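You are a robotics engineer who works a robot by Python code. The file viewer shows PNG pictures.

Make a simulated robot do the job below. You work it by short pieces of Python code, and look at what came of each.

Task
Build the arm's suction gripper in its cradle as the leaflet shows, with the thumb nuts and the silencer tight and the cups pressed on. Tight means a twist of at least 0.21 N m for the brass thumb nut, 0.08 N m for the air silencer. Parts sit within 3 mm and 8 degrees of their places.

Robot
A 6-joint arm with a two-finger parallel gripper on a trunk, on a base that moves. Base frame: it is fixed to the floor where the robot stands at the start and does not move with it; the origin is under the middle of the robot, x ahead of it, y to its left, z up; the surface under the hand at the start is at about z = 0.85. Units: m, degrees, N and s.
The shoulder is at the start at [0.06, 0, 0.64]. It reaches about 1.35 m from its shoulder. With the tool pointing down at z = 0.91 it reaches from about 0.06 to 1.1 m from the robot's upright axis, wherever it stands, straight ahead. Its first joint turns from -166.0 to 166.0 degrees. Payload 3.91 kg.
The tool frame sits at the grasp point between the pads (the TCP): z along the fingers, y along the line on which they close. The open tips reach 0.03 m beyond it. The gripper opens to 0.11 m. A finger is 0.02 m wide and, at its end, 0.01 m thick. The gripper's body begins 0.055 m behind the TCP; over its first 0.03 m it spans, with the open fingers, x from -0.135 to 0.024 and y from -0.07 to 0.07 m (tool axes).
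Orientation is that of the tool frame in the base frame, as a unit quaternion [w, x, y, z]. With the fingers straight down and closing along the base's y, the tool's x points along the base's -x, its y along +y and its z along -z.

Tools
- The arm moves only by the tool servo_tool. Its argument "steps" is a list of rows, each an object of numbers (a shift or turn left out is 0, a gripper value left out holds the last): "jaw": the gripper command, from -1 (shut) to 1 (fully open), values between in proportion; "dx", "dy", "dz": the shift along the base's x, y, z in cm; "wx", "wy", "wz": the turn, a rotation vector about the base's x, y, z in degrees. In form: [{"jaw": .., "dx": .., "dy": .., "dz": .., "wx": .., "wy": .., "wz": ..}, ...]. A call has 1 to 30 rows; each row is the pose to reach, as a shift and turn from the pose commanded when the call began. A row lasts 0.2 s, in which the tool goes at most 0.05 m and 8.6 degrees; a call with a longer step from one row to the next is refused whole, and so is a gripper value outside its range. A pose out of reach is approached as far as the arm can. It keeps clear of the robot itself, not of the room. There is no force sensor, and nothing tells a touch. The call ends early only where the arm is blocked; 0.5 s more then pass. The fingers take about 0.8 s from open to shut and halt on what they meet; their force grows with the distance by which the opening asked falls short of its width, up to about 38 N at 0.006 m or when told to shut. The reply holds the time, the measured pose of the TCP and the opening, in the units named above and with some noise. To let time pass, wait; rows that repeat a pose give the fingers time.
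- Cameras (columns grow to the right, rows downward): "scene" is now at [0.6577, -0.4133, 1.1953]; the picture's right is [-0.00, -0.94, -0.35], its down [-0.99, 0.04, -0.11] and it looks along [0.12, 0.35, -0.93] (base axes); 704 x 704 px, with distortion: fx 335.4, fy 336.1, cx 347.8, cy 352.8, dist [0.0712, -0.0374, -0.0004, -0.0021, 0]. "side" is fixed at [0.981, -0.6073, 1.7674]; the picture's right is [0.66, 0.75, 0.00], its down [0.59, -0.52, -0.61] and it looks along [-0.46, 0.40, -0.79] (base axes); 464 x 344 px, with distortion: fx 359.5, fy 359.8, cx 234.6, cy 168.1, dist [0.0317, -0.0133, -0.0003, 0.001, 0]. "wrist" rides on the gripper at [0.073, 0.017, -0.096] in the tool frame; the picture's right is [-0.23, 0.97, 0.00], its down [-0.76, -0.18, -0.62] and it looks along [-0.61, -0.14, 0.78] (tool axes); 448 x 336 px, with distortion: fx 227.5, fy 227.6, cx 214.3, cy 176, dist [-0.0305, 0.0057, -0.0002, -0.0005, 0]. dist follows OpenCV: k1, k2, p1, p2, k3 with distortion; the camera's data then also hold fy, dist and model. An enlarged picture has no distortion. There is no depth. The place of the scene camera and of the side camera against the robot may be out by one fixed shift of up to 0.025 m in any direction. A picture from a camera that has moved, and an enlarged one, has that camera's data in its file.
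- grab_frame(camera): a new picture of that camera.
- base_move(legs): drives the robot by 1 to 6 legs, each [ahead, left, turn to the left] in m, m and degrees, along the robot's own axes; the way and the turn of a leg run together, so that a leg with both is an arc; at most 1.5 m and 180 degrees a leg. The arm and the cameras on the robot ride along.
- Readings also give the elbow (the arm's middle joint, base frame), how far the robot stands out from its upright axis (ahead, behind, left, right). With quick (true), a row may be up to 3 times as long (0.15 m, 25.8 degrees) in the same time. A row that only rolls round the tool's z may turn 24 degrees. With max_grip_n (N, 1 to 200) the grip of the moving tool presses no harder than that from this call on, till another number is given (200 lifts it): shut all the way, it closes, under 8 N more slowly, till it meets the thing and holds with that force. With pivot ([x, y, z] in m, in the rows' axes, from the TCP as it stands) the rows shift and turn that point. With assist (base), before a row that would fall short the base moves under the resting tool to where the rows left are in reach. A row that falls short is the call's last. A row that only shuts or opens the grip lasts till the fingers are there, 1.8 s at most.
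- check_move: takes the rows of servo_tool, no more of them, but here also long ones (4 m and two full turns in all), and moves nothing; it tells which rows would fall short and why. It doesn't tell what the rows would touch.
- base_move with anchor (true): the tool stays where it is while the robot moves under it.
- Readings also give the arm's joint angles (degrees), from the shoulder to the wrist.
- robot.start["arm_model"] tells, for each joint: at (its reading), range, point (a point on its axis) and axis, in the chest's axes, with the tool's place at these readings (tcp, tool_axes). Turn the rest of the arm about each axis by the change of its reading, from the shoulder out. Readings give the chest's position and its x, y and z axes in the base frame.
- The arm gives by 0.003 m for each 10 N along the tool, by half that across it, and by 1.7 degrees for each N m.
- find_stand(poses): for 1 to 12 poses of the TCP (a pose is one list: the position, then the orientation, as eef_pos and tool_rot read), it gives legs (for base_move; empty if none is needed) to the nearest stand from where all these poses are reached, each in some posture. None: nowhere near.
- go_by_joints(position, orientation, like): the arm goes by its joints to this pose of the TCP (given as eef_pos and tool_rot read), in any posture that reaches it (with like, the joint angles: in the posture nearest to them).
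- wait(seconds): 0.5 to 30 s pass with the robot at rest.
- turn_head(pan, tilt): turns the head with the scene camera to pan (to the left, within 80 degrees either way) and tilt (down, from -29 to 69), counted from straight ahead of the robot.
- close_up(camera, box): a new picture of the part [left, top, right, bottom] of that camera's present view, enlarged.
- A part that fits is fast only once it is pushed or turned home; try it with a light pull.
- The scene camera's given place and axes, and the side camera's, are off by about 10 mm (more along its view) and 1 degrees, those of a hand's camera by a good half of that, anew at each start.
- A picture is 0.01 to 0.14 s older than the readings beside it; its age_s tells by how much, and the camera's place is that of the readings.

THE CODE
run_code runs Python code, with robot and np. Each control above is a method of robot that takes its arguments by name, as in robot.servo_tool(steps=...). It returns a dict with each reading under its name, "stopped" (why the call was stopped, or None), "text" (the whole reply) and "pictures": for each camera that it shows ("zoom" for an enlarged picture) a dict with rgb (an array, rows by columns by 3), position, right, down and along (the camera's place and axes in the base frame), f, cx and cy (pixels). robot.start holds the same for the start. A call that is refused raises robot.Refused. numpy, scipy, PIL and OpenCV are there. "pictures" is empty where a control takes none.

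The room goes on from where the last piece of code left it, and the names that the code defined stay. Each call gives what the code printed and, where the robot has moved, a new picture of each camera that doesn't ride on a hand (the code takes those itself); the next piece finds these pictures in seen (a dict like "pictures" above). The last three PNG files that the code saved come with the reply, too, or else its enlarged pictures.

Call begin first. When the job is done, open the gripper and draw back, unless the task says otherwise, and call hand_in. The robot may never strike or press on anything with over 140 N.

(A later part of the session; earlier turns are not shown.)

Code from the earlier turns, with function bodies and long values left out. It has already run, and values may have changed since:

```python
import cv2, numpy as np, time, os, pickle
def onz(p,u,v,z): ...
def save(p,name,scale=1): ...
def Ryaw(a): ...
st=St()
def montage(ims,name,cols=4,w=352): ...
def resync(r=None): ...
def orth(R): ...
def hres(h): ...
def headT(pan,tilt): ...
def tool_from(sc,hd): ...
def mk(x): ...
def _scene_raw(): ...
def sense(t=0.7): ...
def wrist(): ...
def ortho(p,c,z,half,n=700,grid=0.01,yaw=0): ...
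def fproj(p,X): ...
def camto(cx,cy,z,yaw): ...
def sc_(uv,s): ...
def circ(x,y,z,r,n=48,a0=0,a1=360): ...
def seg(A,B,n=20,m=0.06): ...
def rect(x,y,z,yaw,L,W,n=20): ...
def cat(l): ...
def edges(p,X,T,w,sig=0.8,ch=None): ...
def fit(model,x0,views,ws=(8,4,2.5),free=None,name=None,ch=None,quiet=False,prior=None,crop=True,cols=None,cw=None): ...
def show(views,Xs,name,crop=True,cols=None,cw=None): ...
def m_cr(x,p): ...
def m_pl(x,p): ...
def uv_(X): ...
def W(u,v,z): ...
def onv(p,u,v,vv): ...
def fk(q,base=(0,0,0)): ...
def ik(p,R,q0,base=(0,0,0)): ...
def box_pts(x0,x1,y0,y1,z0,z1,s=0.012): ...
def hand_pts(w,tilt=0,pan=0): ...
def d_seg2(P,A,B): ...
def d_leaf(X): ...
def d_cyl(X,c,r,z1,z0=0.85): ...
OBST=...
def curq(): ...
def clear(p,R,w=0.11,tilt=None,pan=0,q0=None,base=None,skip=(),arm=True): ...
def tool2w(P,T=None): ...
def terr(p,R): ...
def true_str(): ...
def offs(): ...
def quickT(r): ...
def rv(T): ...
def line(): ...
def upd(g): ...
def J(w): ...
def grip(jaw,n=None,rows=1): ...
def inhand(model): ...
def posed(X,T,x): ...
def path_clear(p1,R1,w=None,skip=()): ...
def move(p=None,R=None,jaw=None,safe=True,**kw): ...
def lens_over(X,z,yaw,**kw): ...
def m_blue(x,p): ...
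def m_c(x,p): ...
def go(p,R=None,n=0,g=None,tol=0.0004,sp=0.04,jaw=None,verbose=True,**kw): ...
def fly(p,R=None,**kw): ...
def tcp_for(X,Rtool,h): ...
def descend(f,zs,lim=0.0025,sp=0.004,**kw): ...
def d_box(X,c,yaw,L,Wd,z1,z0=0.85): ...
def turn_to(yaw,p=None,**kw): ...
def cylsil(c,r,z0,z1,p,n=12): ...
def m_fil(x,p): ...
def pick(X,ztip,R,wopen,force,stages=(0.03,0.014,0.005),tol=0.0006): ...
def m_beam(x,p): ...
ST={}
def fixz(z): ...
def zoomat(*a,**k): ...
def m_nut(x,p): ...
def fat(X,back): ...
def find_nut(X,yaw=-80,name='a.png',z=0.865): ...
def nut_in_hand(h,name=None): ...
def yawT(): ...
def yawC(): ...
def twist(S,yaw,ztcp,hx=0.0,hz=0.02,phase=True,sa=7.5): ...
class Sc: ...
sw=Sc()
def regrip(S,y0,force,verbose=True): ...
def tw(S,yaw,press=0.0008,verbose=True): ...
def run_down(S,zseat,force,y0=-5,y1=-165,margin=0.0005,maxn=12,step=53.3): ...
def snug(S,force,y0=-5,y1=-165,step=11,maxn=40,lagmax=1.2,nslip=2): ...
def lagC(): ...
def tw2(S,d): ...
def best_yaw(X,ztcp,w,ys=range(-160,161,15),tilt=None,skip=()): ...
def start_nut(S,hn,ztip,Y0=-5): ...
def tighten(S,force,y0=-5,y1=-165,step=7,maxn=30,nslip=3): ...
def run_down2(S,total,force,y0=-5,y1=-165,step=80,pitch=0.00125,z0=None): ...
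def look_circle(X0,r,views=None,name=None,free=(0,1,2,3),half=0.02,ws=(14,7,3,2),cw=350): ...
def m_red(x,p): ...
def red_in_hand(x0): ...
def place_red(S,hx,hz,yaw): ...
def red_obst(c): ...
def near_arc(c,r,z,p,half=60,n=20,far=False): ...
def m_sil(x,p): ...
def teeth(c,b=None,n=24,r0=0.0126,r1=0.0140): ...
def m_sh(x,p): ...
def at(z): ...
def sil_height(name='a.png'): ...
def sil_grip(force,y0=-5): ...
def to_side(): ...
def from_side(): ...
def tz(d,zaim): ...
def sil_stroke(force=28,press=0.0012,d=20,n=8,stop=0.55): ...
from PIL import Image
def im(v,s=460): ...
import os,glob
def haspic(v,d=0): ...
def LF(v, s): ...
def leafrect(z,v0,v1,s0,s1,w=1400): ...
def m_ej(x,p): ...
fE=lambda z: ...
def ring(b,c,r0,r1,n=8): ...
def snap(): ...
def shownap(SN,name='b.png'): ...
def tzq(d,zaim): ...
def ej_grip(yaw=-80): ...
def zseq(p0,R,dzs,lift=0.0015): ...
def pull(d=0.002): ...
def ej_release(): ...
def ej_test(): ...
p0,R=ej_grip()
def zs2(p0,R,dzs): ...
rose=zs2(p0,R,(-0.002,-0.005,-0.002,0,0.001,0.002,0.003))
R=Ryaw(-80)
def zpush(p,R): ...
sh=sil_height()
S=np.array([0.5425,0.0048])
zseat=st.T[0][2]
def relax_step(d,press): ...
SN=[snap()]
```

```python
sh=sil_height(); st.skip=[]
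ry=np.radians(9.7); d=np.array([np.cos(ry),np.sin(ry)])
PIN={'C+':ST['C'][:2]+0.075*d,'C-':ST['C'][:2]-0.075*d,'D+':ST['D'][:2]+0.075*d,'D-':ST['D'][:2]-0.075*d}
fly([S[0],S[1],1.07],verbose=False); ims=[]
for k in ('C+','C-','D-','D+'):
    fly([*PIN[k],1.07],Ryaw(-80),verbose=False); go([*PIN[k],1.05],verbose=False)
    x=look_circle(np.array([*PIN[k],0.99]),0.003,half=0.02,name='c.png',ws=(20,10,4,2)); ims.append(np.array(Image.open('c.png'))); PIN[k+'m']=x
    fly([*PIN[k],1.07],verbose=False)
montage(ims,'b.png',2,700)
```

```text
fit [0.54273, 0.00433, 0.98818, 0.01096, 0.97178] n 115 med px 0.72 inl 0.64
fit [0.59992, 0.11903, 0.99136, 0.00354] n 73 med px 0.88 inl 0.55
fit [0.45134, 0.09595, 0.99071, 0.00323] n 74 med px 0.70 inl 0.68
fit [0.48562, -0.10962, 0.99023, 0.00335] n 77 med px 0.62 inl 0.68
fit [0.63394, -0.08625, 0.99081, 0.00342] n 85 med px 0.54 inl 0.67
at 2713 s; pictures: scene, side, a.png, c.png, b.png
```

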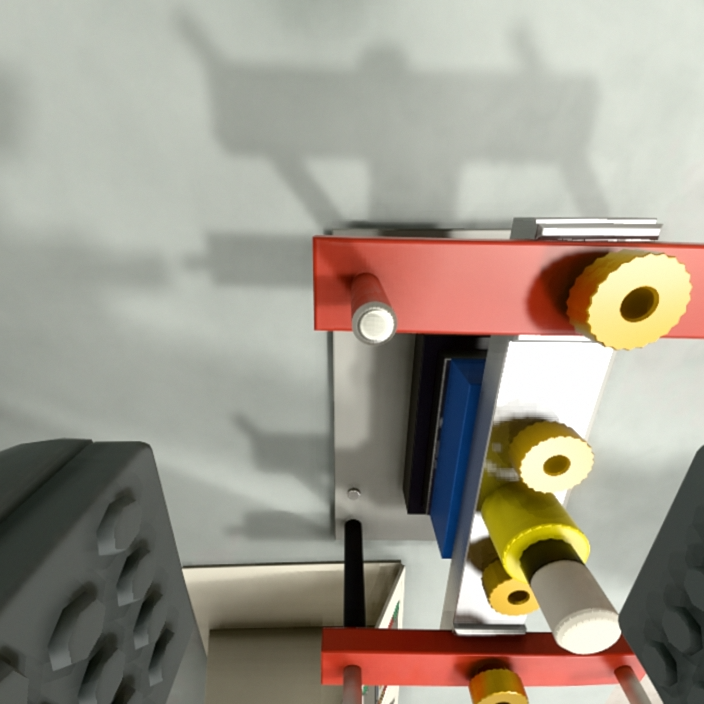

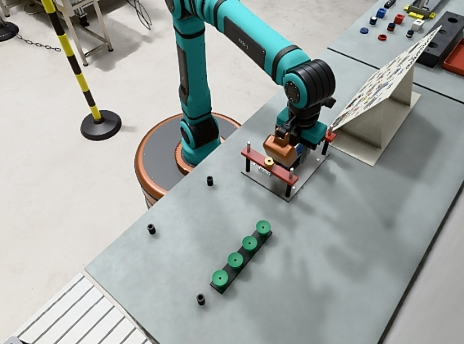

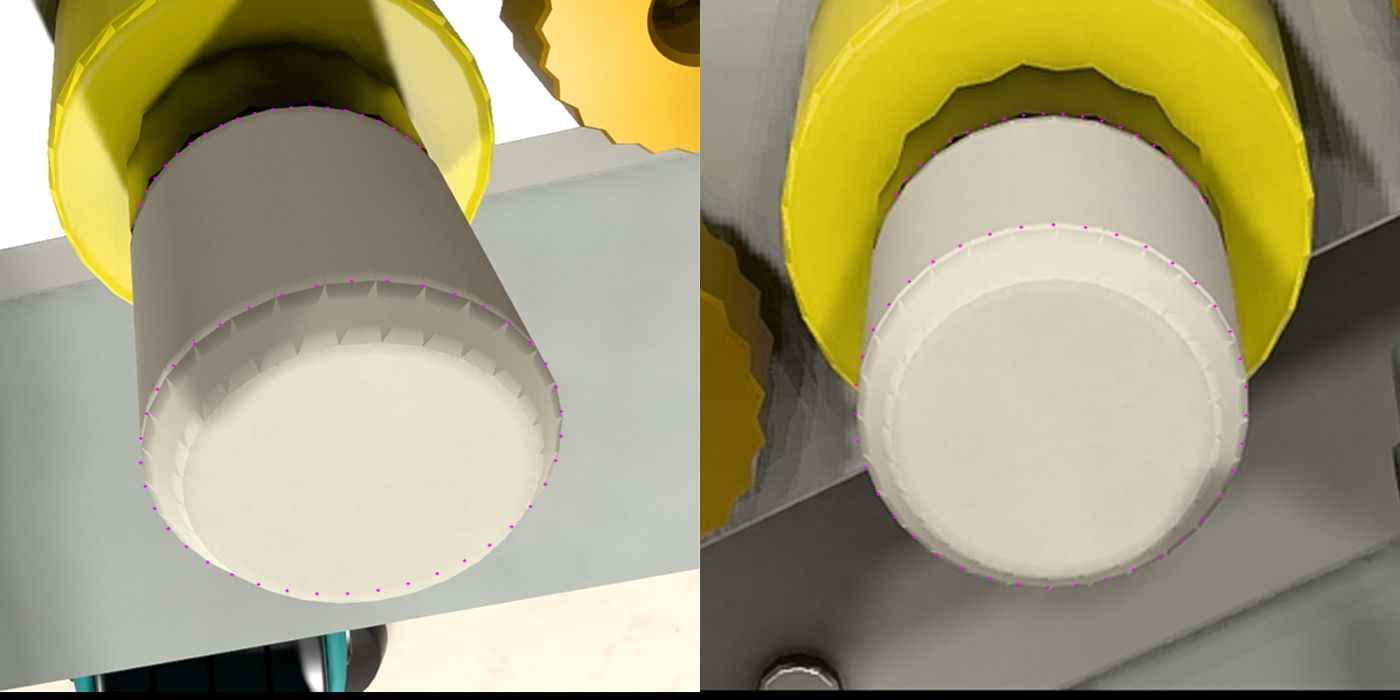

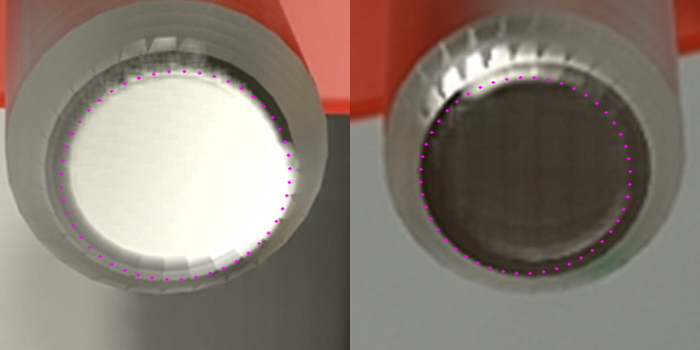

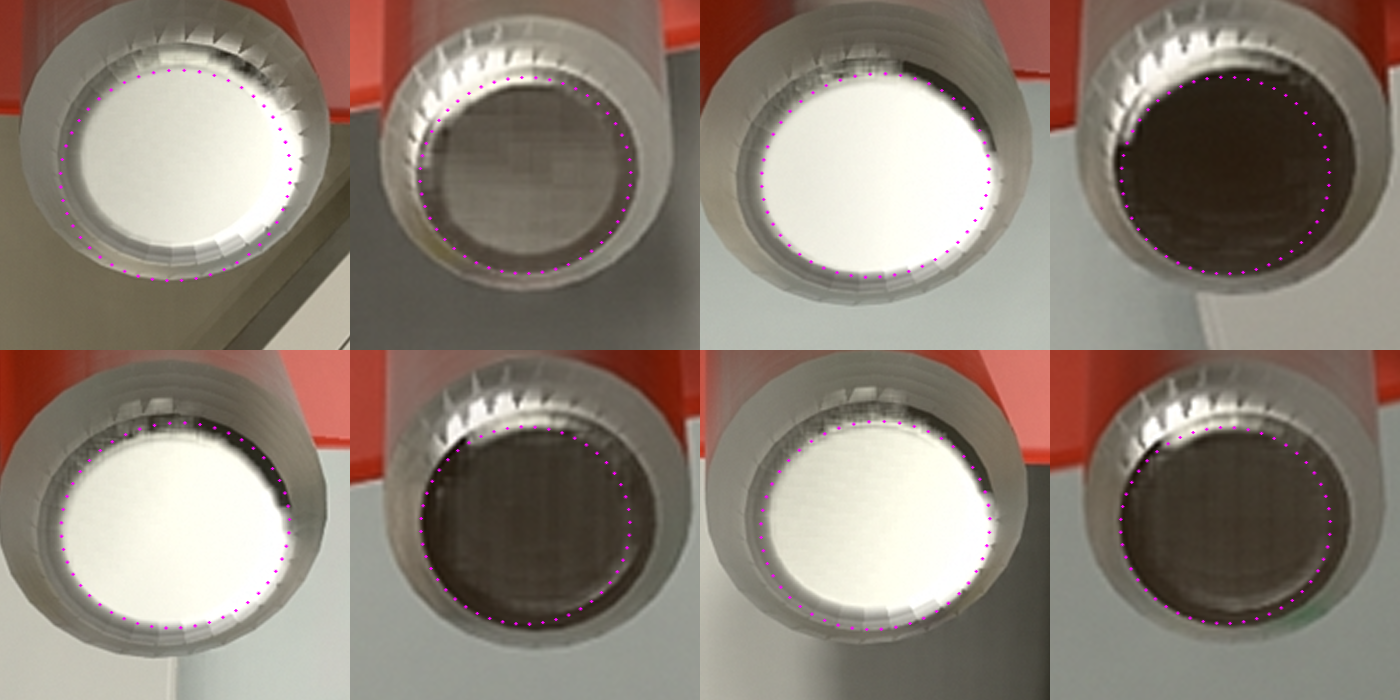

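```python
def m_pin(x,p): return cat([cylsil(x,x[2],0.954,0.986,p,16),near_arc(x,x[2],x[4],p,half=65,n=14),near_arc(x,x[2],x[3],p,half=80,n=16,far=True)])
def look_pin(k,name='c.png',z0=0.950):
    c=PIN[k]; vs=[zoomat([c[0],c[1],0.972],0.022),zoomat([c[0],c[1],0.972],0.026,'wrist')]
    x=fit(m_pin,[c[0],c[1],0.0048,0.9885,z0],vs,ws=(14,7,4,2.5),name=name,cw=350); return x
ims=[]; PM={}
for k in ('D+','D-','C-','C+'):
    PIN[k]=PIN[k+'m'][:2].copy()
    fly([*PIN[k],1.07],Ryaw(-80),verbose=False); go([*PIN[k],1.05],verbose=False)
    PM[k]=look_pin(k); ims.append(np.array(Image.open('c.png')))
    fly([*PIN[k],1.07],verbose=False)
montage(ims,'b.png',2,700); os.remove('c.png')
```

```text
fit [0.6341, -0.08627, 0.00496, 0.98805, 0.95045] n 117 med px 0.53 inl 0.65
fit [0.4859, -0.10945, 0.00495, 0.9891, 0.95042] n 124 med px 0.32 inl 0.94
fit [0.45151, 0.09612, 0.00495, 0.98751, 0.95013] n 106 med px 0.20 inl 0.83
fit [0.59988, 0.11872, 0.00495, 0.98907, 0.95038] n 123 med px 0.30 inl 0.75
at 2731 s; pictures: scene, side, b.png
```

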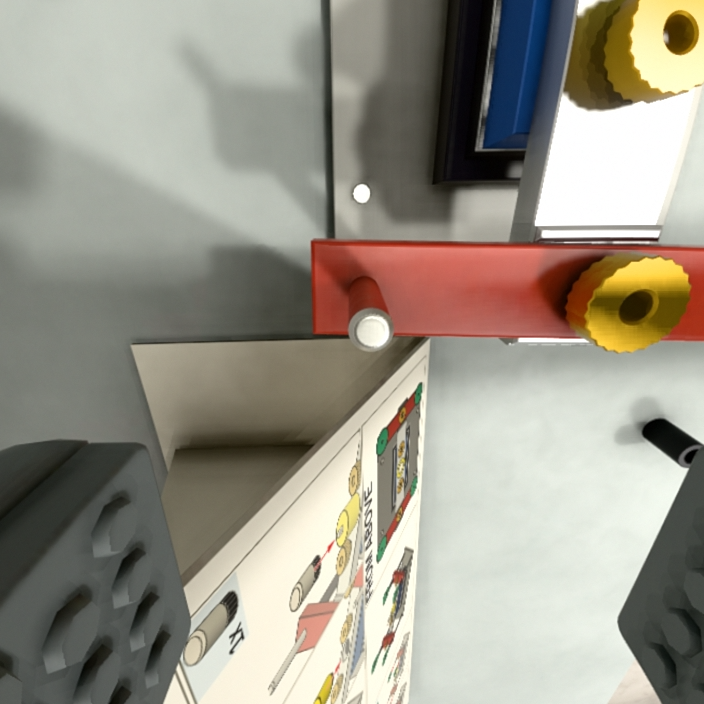

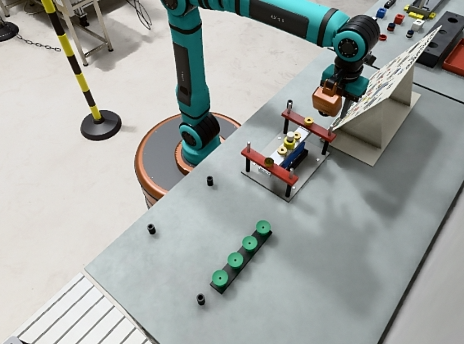

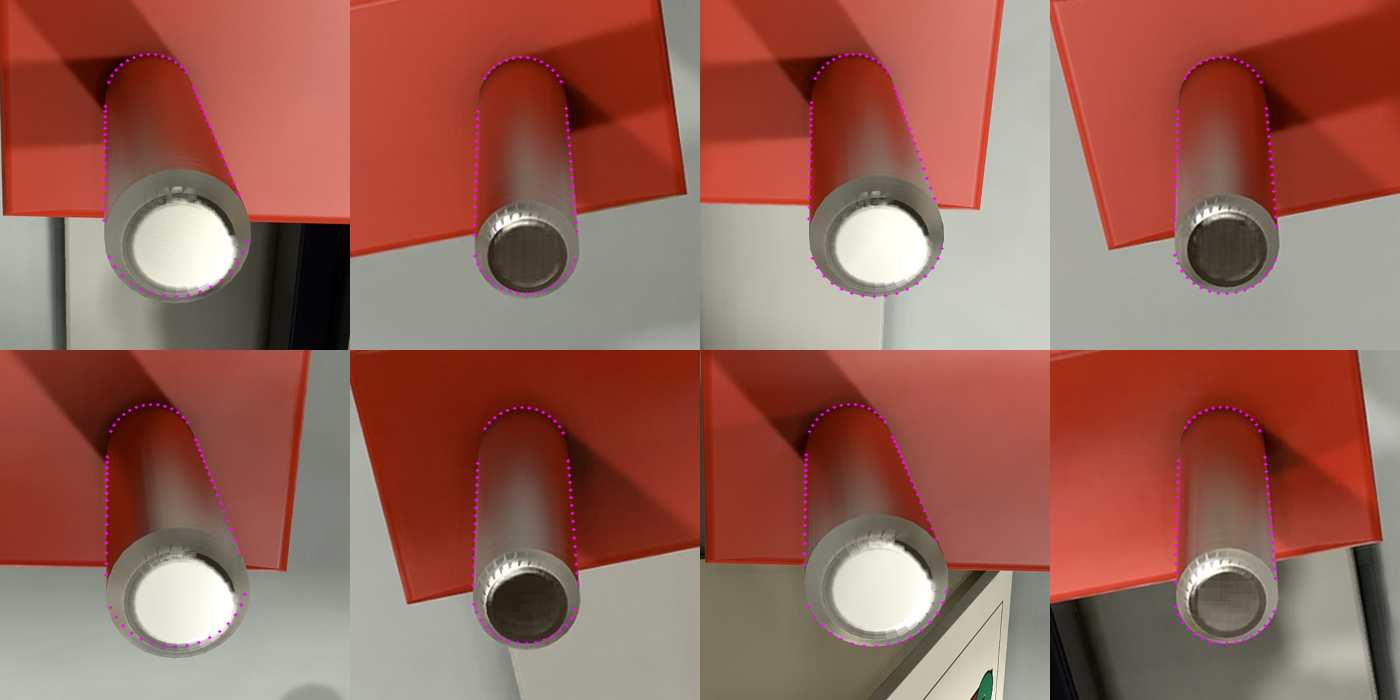

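```python
for k in PM: PIN[k]=PM[k][:2].copy()
def m_sp(x,p): return cat([cylsil(x,x[2],0.853,0.877,p,14),near_arc(x,x[2],0.8505,p,half=65,n=16),near_arc(x,x[2],x[3],p,half=80,n=16,far=True)])
SP={1:np.array([0.3671,0.2021])}
fly([0.45,0.12,1.07],verbose=False); fly([*SP[1],1.07],Ryaw(-80),jaw=J(0.04),verbose=False)
print(best_yaw(SP[1],0.892,0.04,ys=(-110,-80,-50,-20,10),skip=['sp1']))
go([*SP[1],0.97],verbose=False); go([*SP[1],0.945],verbose=False)
vs=[zoomat([*SP[1],0.867],0.022),zoomat([*SP[1],0.867],0.028,'wrist')]
x=fit(m_sp,[*SP[1],0.0095,0.8795],vs,ws=(20,10,4,2.5),name='b.png',cw=700)
```

```text
[(-110, (0.0384, 'head', 'redC')), (-80, (0.0, 'head', 'redC')), (-50, (0.0028, 'head', 'redC')), (-20, (0.0026, 'head', 'redC')), (10, (0.0379, 'body', 'redC'))]
fit [0.36735, 0.20174, 0.00938, 0.88008] n 120 med px 0.41 inl 0.84
at 2737 s; pictures: scene, side, b.png
```

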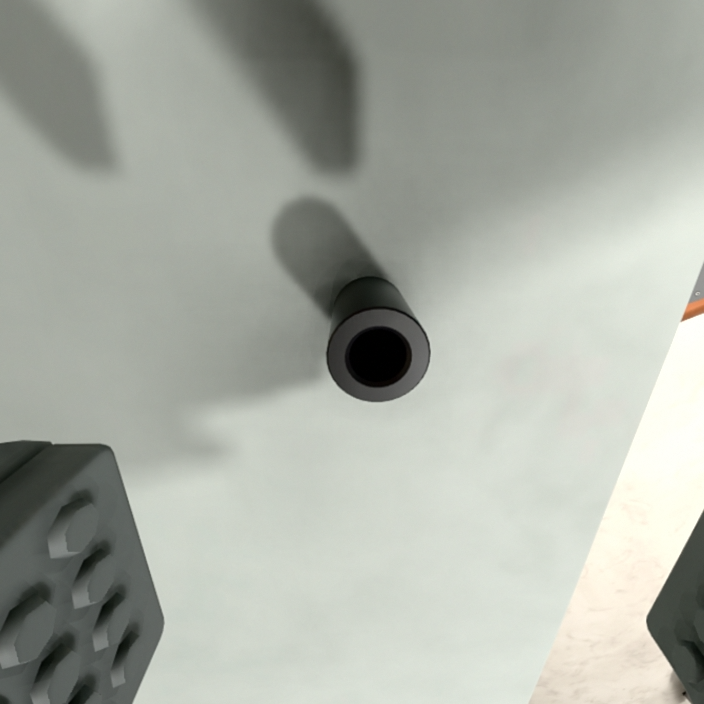

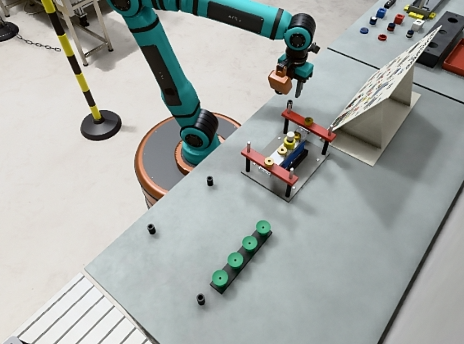

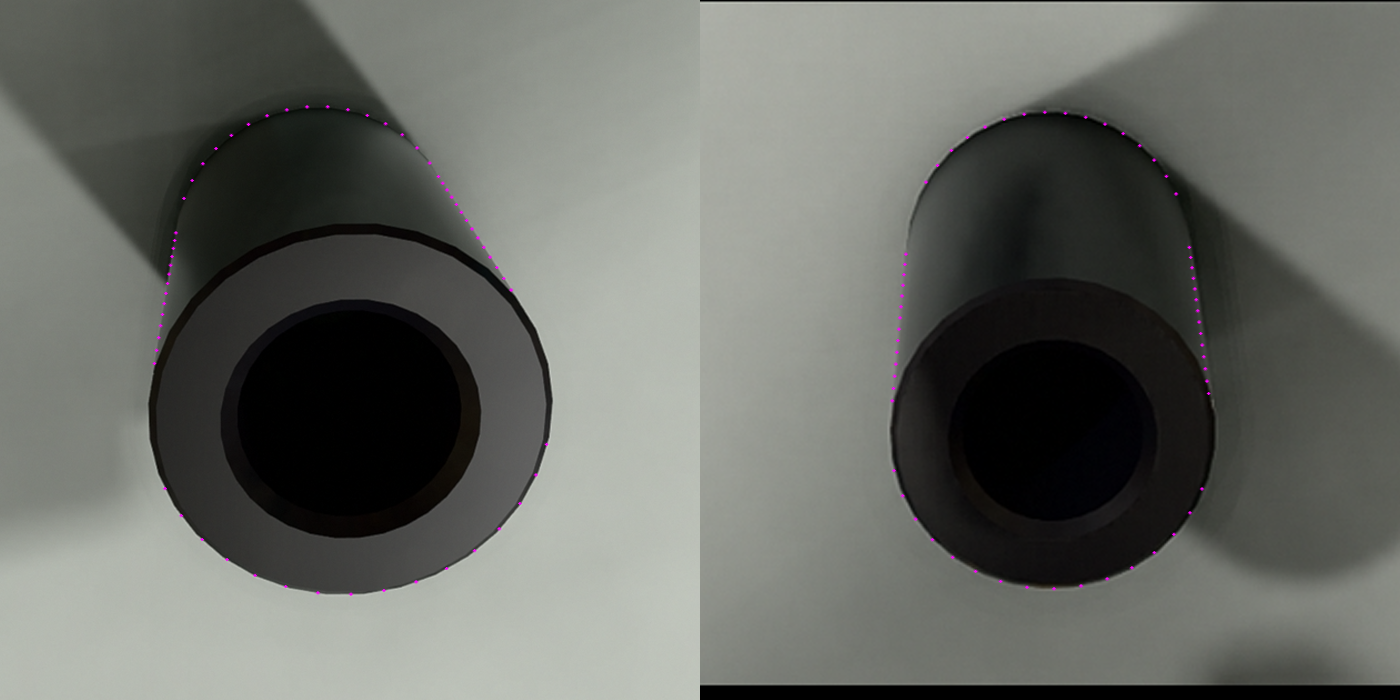

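```python
SP[1]=x[:2].copy(); OBST.pop('sp1',None)
def sp_in_hand(h,name='a.png'):
    c=tool2w([h[0],0,h[2]])[0]
    vs=[zoomat(c+[0,0,0.008],0.016),zoomat(c+[0,0,0.014],0.026,'wrist')]
    def m(x,p):
        b=tool2w([x[0],x[1],h[2]-0.0005],p['T'])[0]; t=tool2w([x[2],x[3],h[2]-0.030],p['T'])[0]
        return cat([near_arc(b,0.00938,b[2],p,half=60,n=20)]+([near_arc(t,0.00938,t[2],p,half=50,n=16,far=True)] if p['cam']=='wrist' else []))
    x=fit(m,[h[0],0,h[0],0],vs,ws=(20,10,4,2.5),name=name,cw=450); return x
def sp_pick(X,yaw,force=12):
    h=pick(X,0.860,Ryaw(yaw),0.04,force,stages=(0.04,0.02,0.008))
    go(st.pt+[0,0,0.015],sp=0.008,verbose=False); fly([st.pt[0],st.pt[1],1.075],verbose=False); return h
go([*SP[1],0.95],Ryaw(-110),verbose=False)
h=sp_pick(SP[1],-110)
fly([*PIN['C-'],1.075],Ryaw(-80),verbose=False); go([*PIN['C-'],1.055],verbose=False)
xs=sp_in_hand(h); print(st.last['width'])
```

```text
true p [0.36723, 0.2017, 0.89037] yaw -110.20 zax [0.0031, -0.0016] w 0.0404 | true-aim mm [-0.12 -0.04  0.37] [-0.09 -0.18 -0.2 ]
grip: true p [0.36671, 0.20131, 0.89052] yaw -110.18 zax [-0.0025, -0.0023] w 0.0169
base point in tool [0.0007 0.0005 0.0405]
fit [0.00023, -0.00013, 0.00013, 0.00012] n 56 med px 0.23 inl 0.82
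0.0169
at 2757 s; pictures: scene, side, a.png
```

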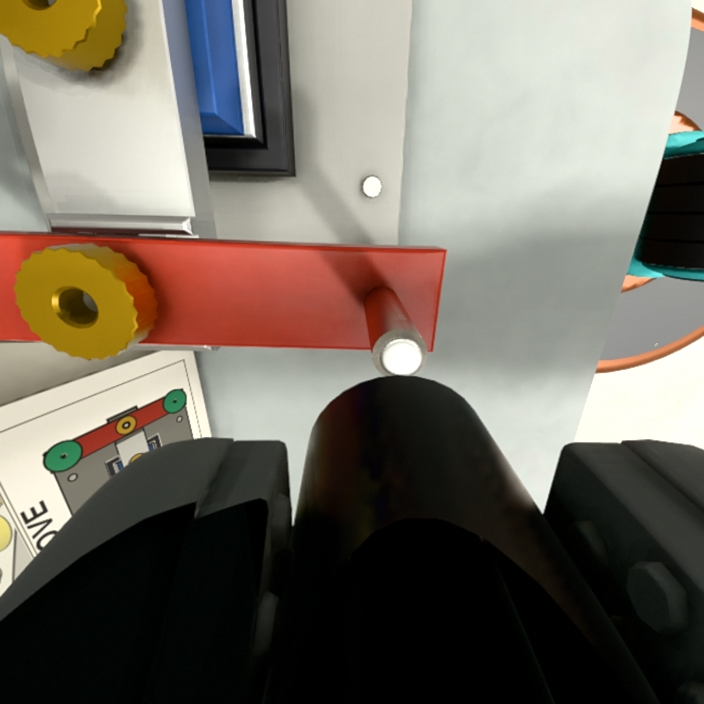

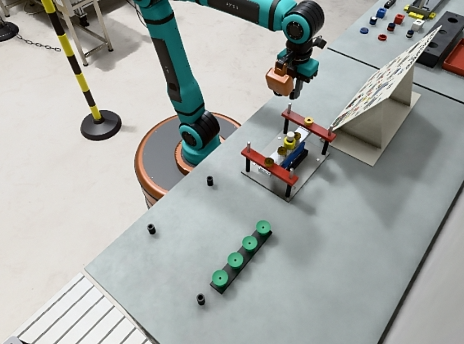

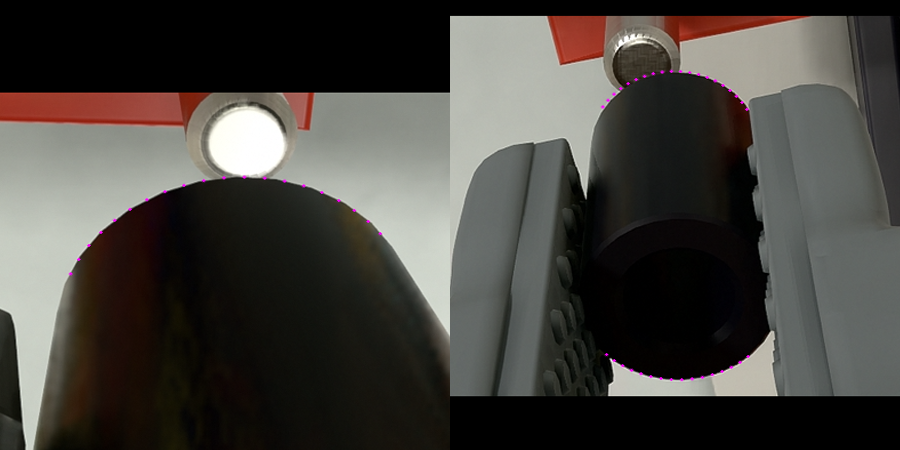

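```python
def sp_place(k,h,xs,yaw=-80):
    R=Ryaw(yaw); hh=np.array([xs[0],xs[1]*0.5,h[2]]); f=lambda z: tcp_for([*PIN[k],z],R,hh)
    st.skip=[('fing','red'+k[0])]
    for z in (1.004,0.998): go(f(z),R,sp=0.006,verbose=False)
    go(f(0.994),R,sp=0.003,n=4,tol=0.0005)
    for z in (0.990,0.987,0.984,0.979,0.972,0.964,0.957,0.9525,0.950):
        e=go(f(z),R,g=0,sp=0.003,verbose=False); print('  aim %.4f foot %.4f'%(z,z+e[2]),np.round(e*1000,2),st.last['chest axes'][2][0])
        if e[2]>0.0022: print('resting'); return False
    return True
def let_go(w=0.034,zup=1.075):
    grip(J(w),rows=2); go([st.pt[0],st.pt[1],st.pt[2]+0.02],g=0,sp=0.008,verbose=False); go([st.pt[0],st.pt[1],1.05],sp=0.015,verbose=False); st.skip=[]
ok=sp_place('C-',h,xs)
if ok:
    let_go()
    c=PIN['C-']; montage([zoomat([*c,0.972],0.025),zoomat([*c,0.972],0.03,'wrist')],'b.png',2,600)
```

```text
true p [0.45143, 0.09573, 1.03437] yaw -79.99 zax [0.0001, -0.0021] w 0.0169 | true-aim mm [-0.18 -0.17 -0.15] [-0.12 -0.01  0.01]
  aim 0.9900 foot 0.9899 [-1.18 -0.47 -0.14] 0.0014
  aim 0.9870 foot 0.9880 [-0.78 -0.27  1.02] 0.0013
  aim 0.9840 foot 0.9833 [-0.38 -0.17 -0.73] 0.0014
  aim 0.9790 foot 0.9792 [-0.38 -0.27  0.17] 0.0014
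  aim 0.9720 foot 0.9720 [ 0.22 -0.17 -0.03] 0.0014
  aim 0.9640 foot 0.9628 [-0.58  0.23 -1.25] 0.0016
  aim 0.9570 foot 0.9563 [-1.08 -0.07 -0.74] 0.0014
  aim 0.9525 foot 0.9515 [-0.98 -0.17 -1.04] 0.0014
  aim 0.9500 foot 0.9498 [-1.09 -0.27 -0.2 ] 0.0013
grip: true p [0.45053, 0.09553, 0.98932] yaw -79.98 zax [-0.0007, -0.0014] w 0.0342
at 2783 s; pictures: scene, side, b.png
```

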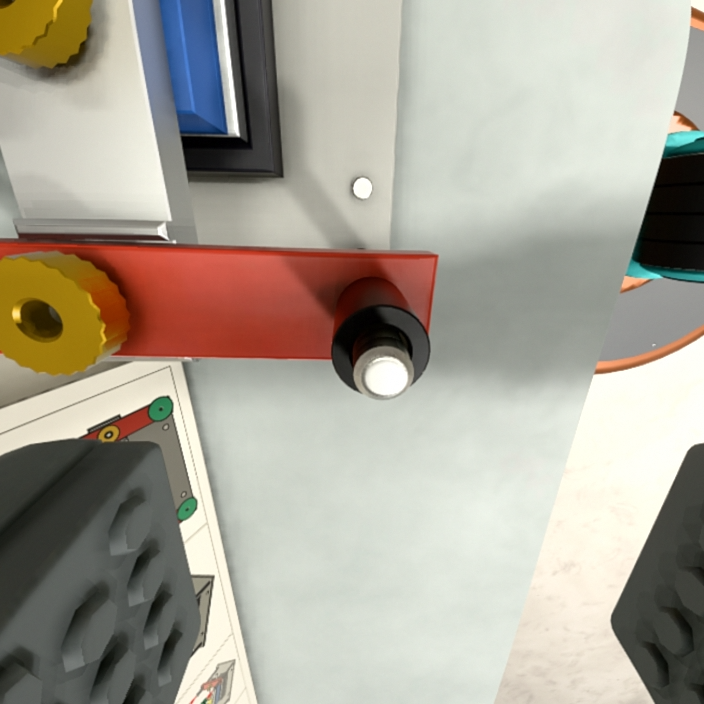

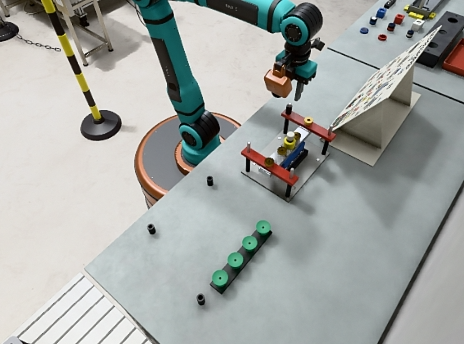

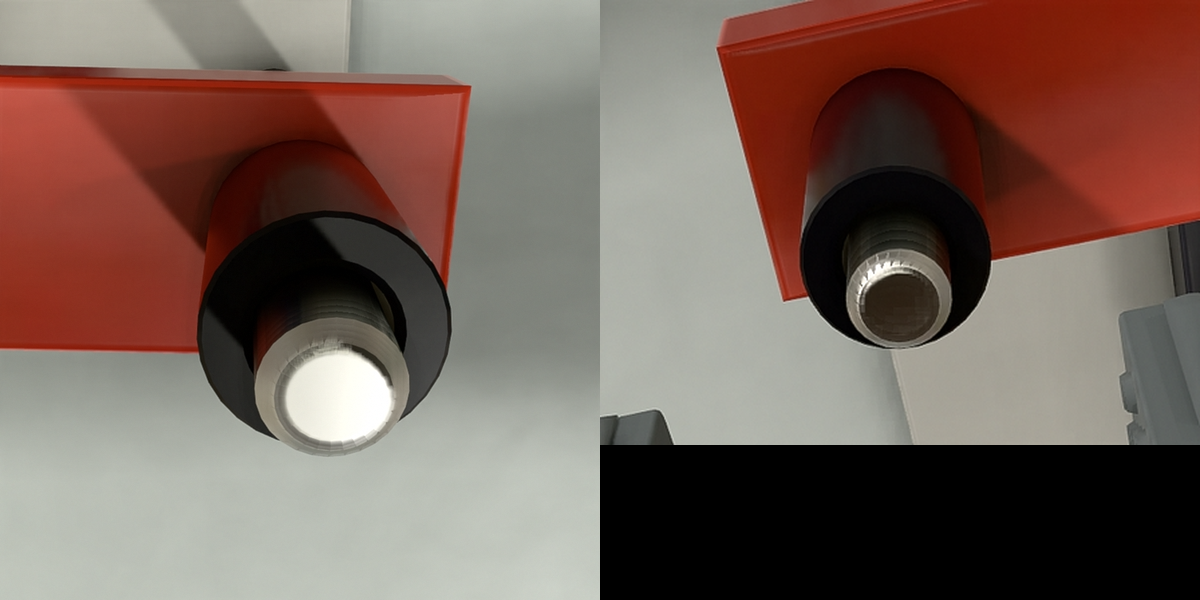

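```python
def pin_obst(k): OBST['pin'+k]=(lambda c: lambda X:np.minimum(d_cyl(X,c,0.0095,0.9805,0.95),d_cyl(X,c,0.005,0.9905,0.95)))(PIN[k].copy())
pin_obst('C-')
fly([*PIN['C-'],1.08],verbose=False); fly([0.46,-0.27,1.08],Ryaw(-80),jaw=J(0.06),verbose=False)
A2=st.sc; W2=wrist(); save(W2,'b.png',2)
fly([0.58,-0.40,1.08],Ryaw(-80),verbose=False); A3=st.sc
montage([A2,A3],'a.png',2,704)
```

```text
at 2790 s; pictures: scene, side, b.png, a.png
```

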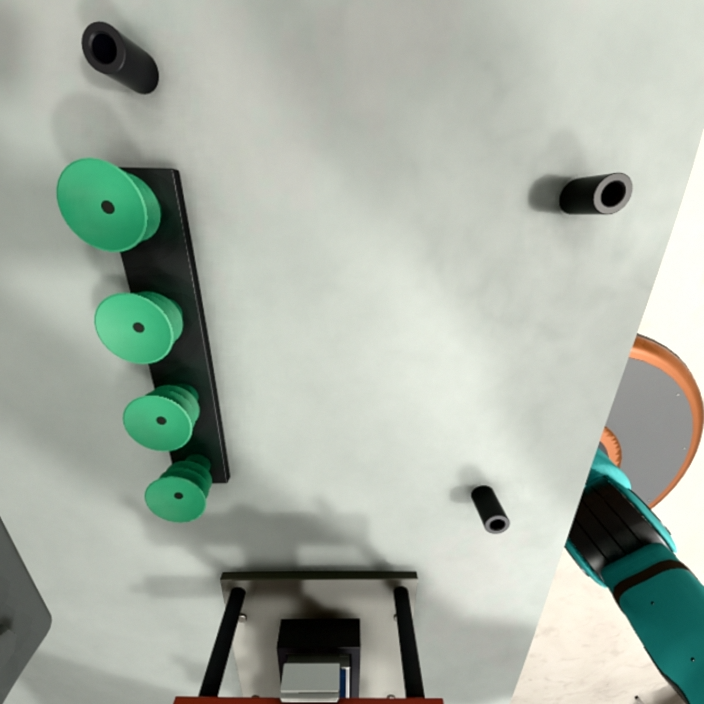

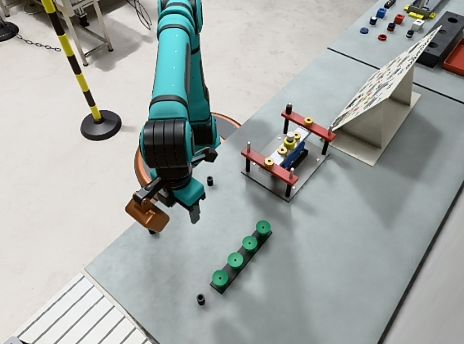

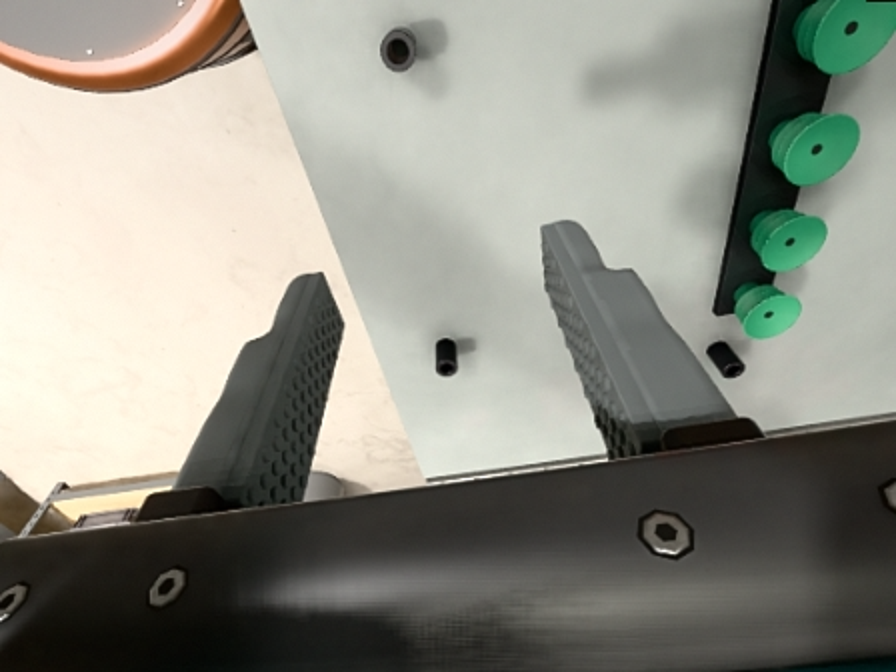

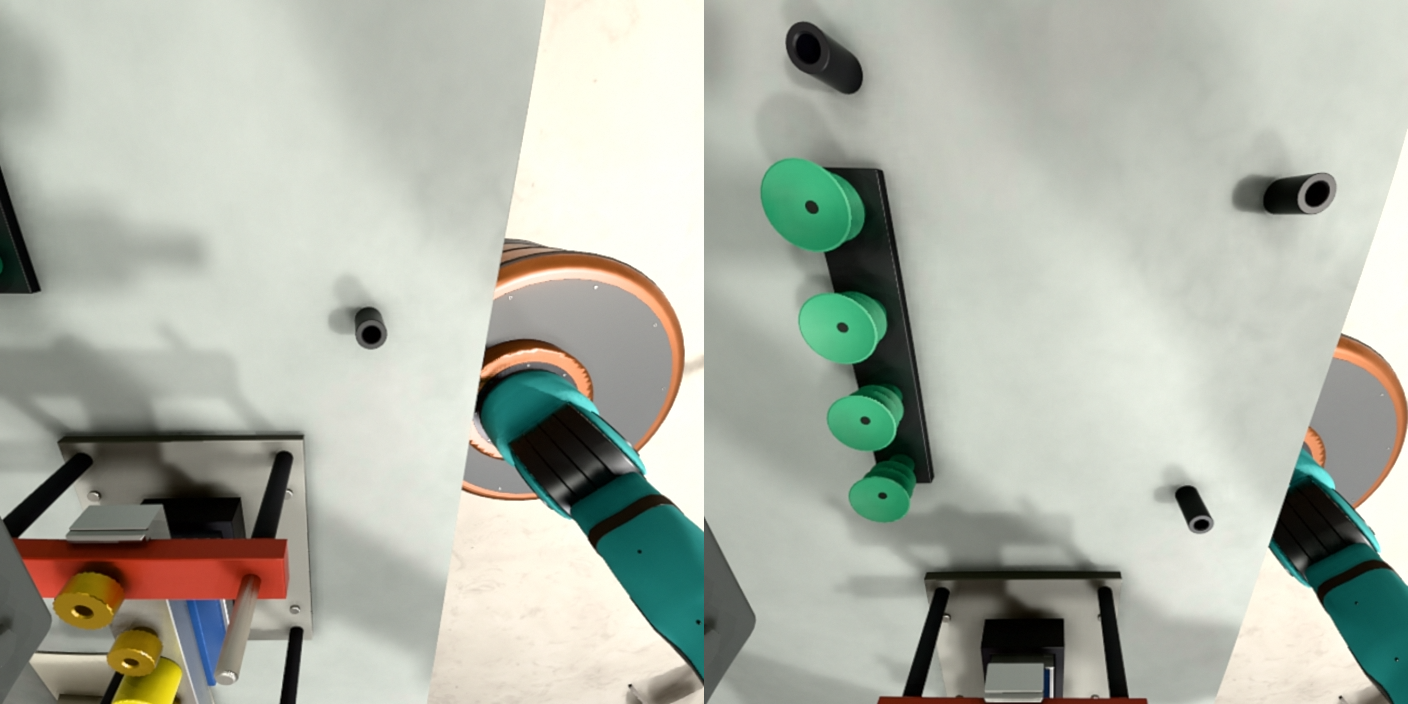

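```python
SP[2]=onz(A3,497,524,0.88)[:2]; SP[3]=onz(A3,612,193,0.88)[:2]; SP[4]=onz(A3,103,46,0.88)[:2]; print(SP)
for i in (2,3,4):
    OBST['sp%d'%i]=(lambda c: lambda X:d_cyl(X,c,0.0095,0.88,0.85))(SP[i].copy())
for i in (2,3,4): print(i,best_yaw(SP[i],0.89,0.04,ys=(-140,-110,-80,-50,-20,10),skip=['sp%d'%i]))
def sp_measure(i,yaw):
    OBST.pop('sp%d'%i,None)
    fly([*SP[i],1.06],Ryaw(yaw),jaw=J(0.04),verbose=False); go([*SP[i],0.97],verbose=False); go([*SP[i],0.945],verbose=False)
    vs=[zoomat([*SP[i],0.867],0.022),zoomat([*SP[i],0.867],0.028,'wrist')]
    x=fit(m_sp,[*SP[i],0.0094,0.880],vs,ws=(40,20,10,4,2.5),name='c.png',cw=400,free=[0,1]); 
    x=fit(m_sp,x,vs,ws=(4,2.5),name='c.png',cw=400)
    assert abs(x[2]-0.0094)<0.0002 and abs(x[3]-0.880)<0.0006
    SP[i]=x[:2].copy()
sp_measure(3,-80)
h=sp_pick(SP[3],-80)
fly([0.58,-0.1,1.075],verbose=False); fly([*PIN['C+'],1.075],Ryaw(-80),verbose=False); go([*PIN['C+'],1.06],verbose=False)
xs=sp_in_hand(h); print(st.last['width'])
```

```text
{1: array([0.3673, 0.2017]), 2: array([ 0.4431, -0.2288]), 3: array([ 0.4638, -0.4529]), 4: array([ 0.7067, -0.4674])}
2 [(-140, (0.0433, 'wcam', 'redD')), (-110, (0.0129, 'wcam', 'redD')), (-80, (0.0138, 'wcam', 'redD')), (-50, (0.0347, 'body', 'redD')), (-20, (0.0331, 'body', 'redD')), (10, (0.029, 'body', 'redD'))]
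3 [(-140, (0.0793, 'head', 'table')), (-110, (0.0772, 'head', 'table')), (-80, (0.0772, 'head', 'table')), (-50, (0.0772, 'head', 'table')), (-20, (0.0772, 'head', 'table')), (10, (0.0772, 'head', 'table'))]
4 [(-140, (0.0, 'fing', 'cups')), (-110, (0.0129, 'fing', 'cups')), (-80, (0.0246, 'fing', 'cups')), (-50, (0.0078, 'fing', 'cups')), (-20, (0.0, 'fing', 'cups')), (10, (0.0, 'fing', 'cups'))]
fit [0.46335, -0.45278, 0.0094, 0.88] n 110 med px 0.62 inl 0.83
fit [0.46335, -0.45281, 0.0094, 0.88005] n 111 med px 0.49 inl 0.79
true p [0.46401, -0.45187, 0.89052] yaw -79.96 zax [-0.0083, 0.0005] w 0.0408 | true-aim mm [0.66 0.94 0.52] [0.03 0.48 0.04]
grip: true p [0.46389, -0.45197, 0.89077] yaw -79.95 zax [-0.0069, -0.0] w 0.0173
base point in tool [-0.0008 -0.0004  0.0408]
fit [-0.00057, -0.00016, -0.00129, 9e-05] n 43 med px 0.28 inl 0.81
0.0172
at 2819 s; pictures: scene, side, c.png, a.png
```

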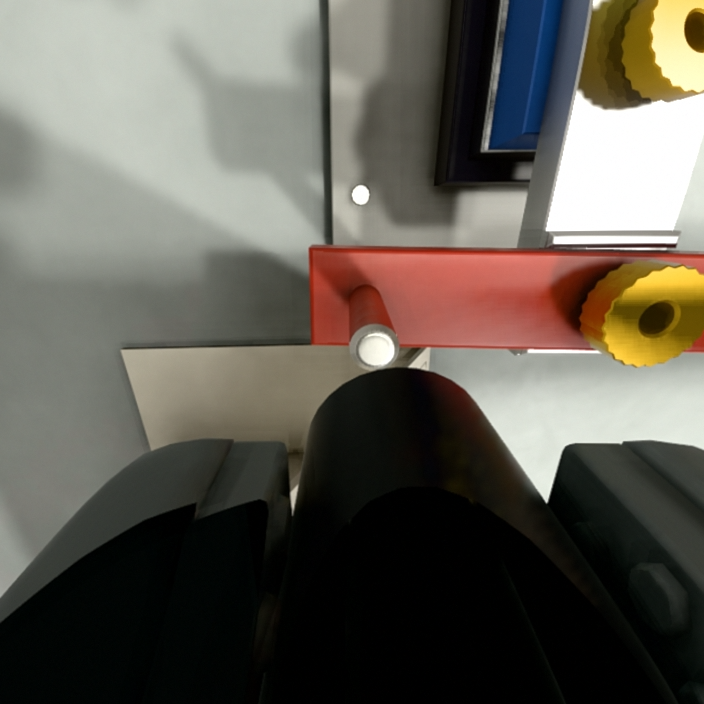

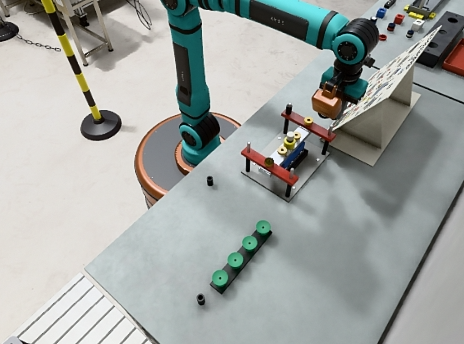

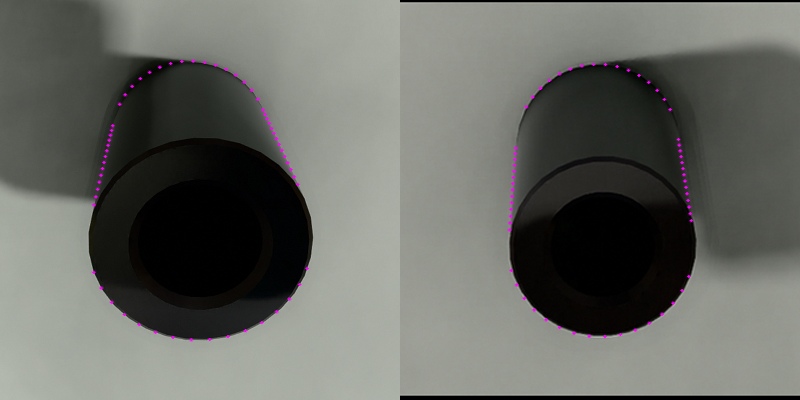

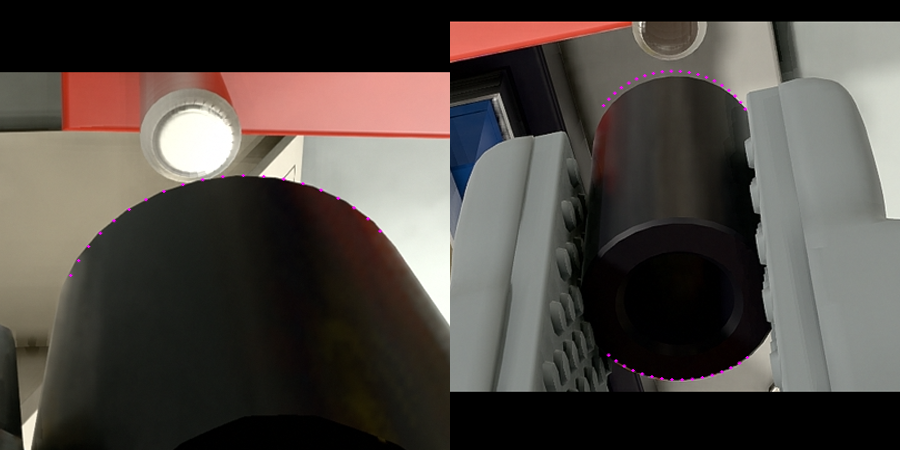

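```python
def sp_in_hand(h,name='a.png'):
    c=tool2w([h[0],0,h[2]])[0]
    vs=[zoomat(c+[0,0,0.008],0.016),zoomat(c+[0,0,0.014],0.026,'wrist')]
    def m(x,p):
        b=tool2w([x[0],x[1],x[4]-0.0005],p['T'])[0]; t=tool2w([x[2],x[3],x[4]-0.030],p['T'])[0]
        return cat([near_arc(b,0.00938,b[2],p,half=60,n=20)]+([near_arc(t,0.00938,t[2],p,half=50,n=16,far=True)] if p['cam']=='wrist' else []))
    x=fit(m,[h[0],0,h[0],0,h[2]],vs,ws=(20,10,6,2.5),name=name,cw=450); return x
xs=sp_in_hand(h); assert abs(xs[4]-h[2])<0.0012
ok=sp_place('C+',h,xs)
def after_sp(k):
    let_go(); pin_obst(k); c=PIN[k]; montage([zoomat([*c,0.972],0.025),zoomat([*c,0.972],0.03,'wrist')],'b.png',2,500)
if ok: after_sp('C+')
```

```text
fit [-0.0009, -2e-05, -0.0007, 0.00022, 0.04003] n 55 med px 0.26 inl 0.95
true p [0.5995, 0.11953, 1.03516] yaw -79.95 zax [-0.0028, 0.0006] w 0.0172 | true-aim mm [-0.23 -0.08  0.39] [0.03 0.16 0.05]
  aim 0.9900 foot 0.9893 [-1.23  0.02 -0.72] 0.0026
  aim 0.9870 foot 0.9873 [-1.04 -0.28  0.26] 0.0025
  aim 0.9840 foot 0.9828 [-0.83 -0.38 -1.17] 0.0026
  aim 0.9790 foot 0.9777 [-0.83 -0.48 -1.28] 0.0026
  aim 0.9720 foot 0.9727 [-0.74 -0.58  0.7 ] 0.0026
  aim 0.9640 foot 0.9644 [-0.43  0.22  0.42] 0.0026
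  aim 0.9570 foot 0.9561 [-0.54  0.22 -0.86] 0.0026
  aim 0.9525 foot 0.9520 [-0.33 -0.28 -0.51] 0.0026
  aim 0.9500 foot 0.9498 [-0.33 -0.18 -0.22] 0.0026
grip: true p [0.5994, 0.11963, 0.98944] yaw -79.95 zax [0.0035, 0.0013] w 0.0343
at 2842 s; pictures: scene, side, a.png, b.png
```

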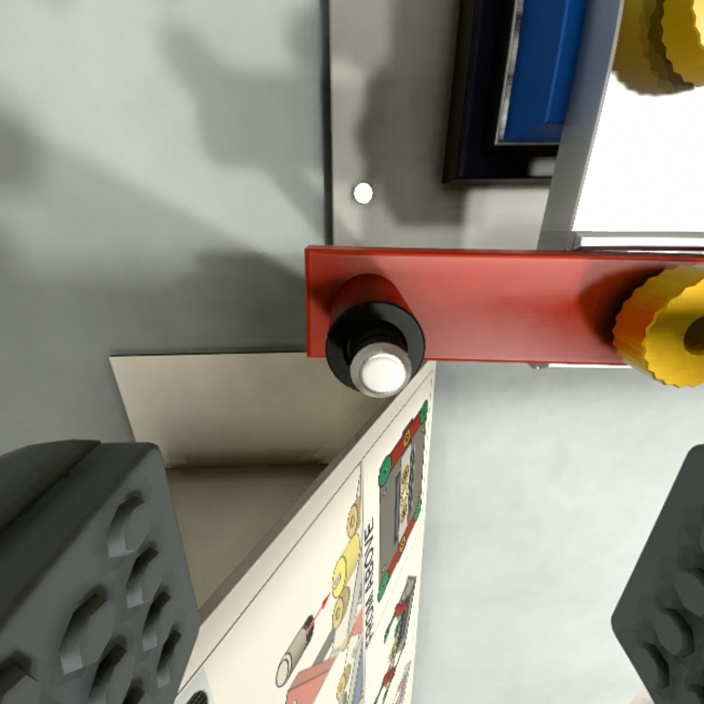

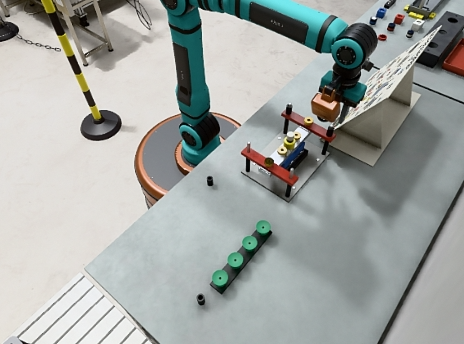

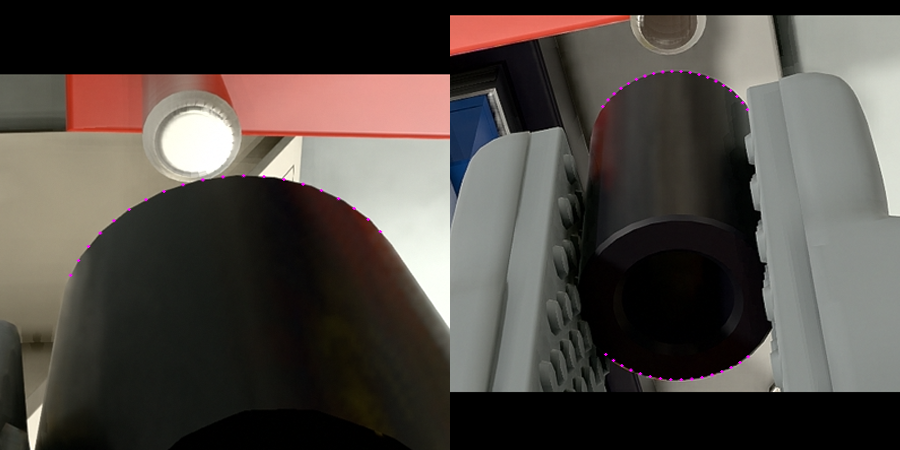

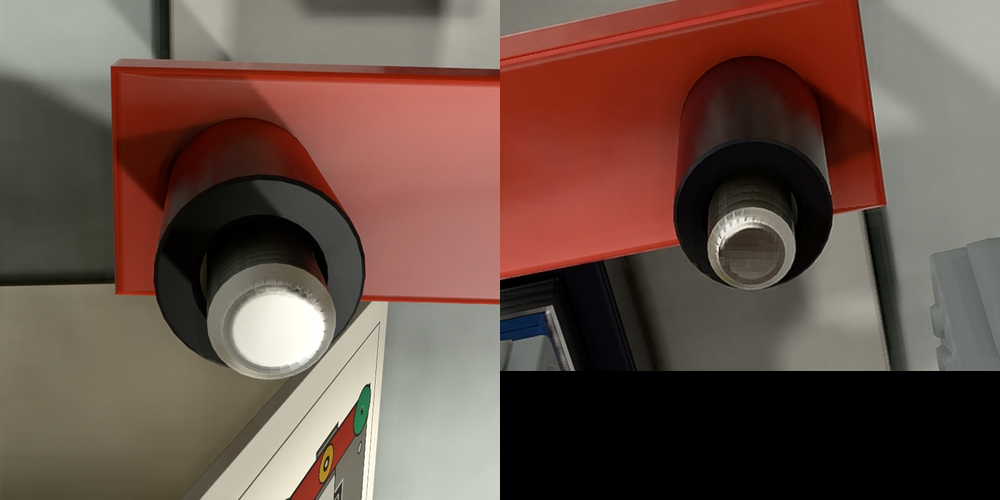

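```python
fly([st.pt[0],st.pt[1],1.08],verbose=False); fly([0.62,-0.2,1.08],verbose=False)
sp_measure(4,-80)
h=sp_pick(SP[4],-80)
fly([*PIN['D+'],1.075],Ryaw(-80),verbose=False); go([*PIN['D+'],1.06],verbose=False)
xs=sp_in_hand(h); print(st.last['width']); assert abs(xs[4]-h[2])<0.0012 and abs(xs[0]-xs[2])<0.0008 and abs(xs[0])<0.002
ok=sp_place('D+',h,xs)
if ok: after_sp('D+')
```

```text
fit [0.70704, -0.4671, 0.0094, 0.88] n 116 med px 0.43 inl 0.79
fit [0.70704, -0.46711, 0.00939, 0.88009] n 116 med px 0.34 inl 0.81
true p [0.70718, -0.46637, 0.89016] yaw -79.94 zax [-0.0009, -0.0008] w 0.0402 | true-aim mm [0.14 0.74 0.16] [-0.04  0.05  0.06]
grip: true p [0.70689, -0.46667, 0.88961] yaw -79.94 zax [0.0005, 0.0002] w 0.0180
base point in tool [-0.0005  0.0001  0.0396]
fit [-0.00051, -5e-05, -0.00023, 0.00014, 0.03938] n 56 med px 0.26 inl 0.91
0.018
true p [0.63398, -0.08577, 1.03356] yaw -79.93 zax [0.0005, -0.0006] w 0.0180 | true-aim mm [-0.06 -0.01 -0.05] [-0.03 -0.03  0.07]
  aim 0.9900 foot 0.9895 [-0.35  0.98 -0.52] 0.0029
  aim 0.9870 foot 0.9884 [-0.44  1.18  1.38] 0.0027
  aim 0.9840 foot 0.9841 [0.05 1.18 0.08] 0.0029
  aim 0.9790 foot 0.9788 [ 0.15  1.08 -0.17] 0.0029
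  aim 0.9720 foot 0.9720 [ 0.15  0.98 -0.  ] 0.0029
  aim 0.9640 foot 0.9639 [ 0.25  0.98 -0.08] 0.0029
  aim 0.9570 foot 0.9570 [0.25 0.98 0.05] 0.0029
  aim 0.9525 foot 0.9521 [ 0.25  1.08 -0.45] 0.0029
  aim 0.9500 foot 0.9500 [ 0.25  1.18 -0.04] 0.0029
grip: true p [0.63419, -0.08408, 0.98939] yaw -80.43 zax [-0.0012, -0.0003] w 0.0338
at 2896 s; pictures: scene, side, c.png, a.png, b.png
```

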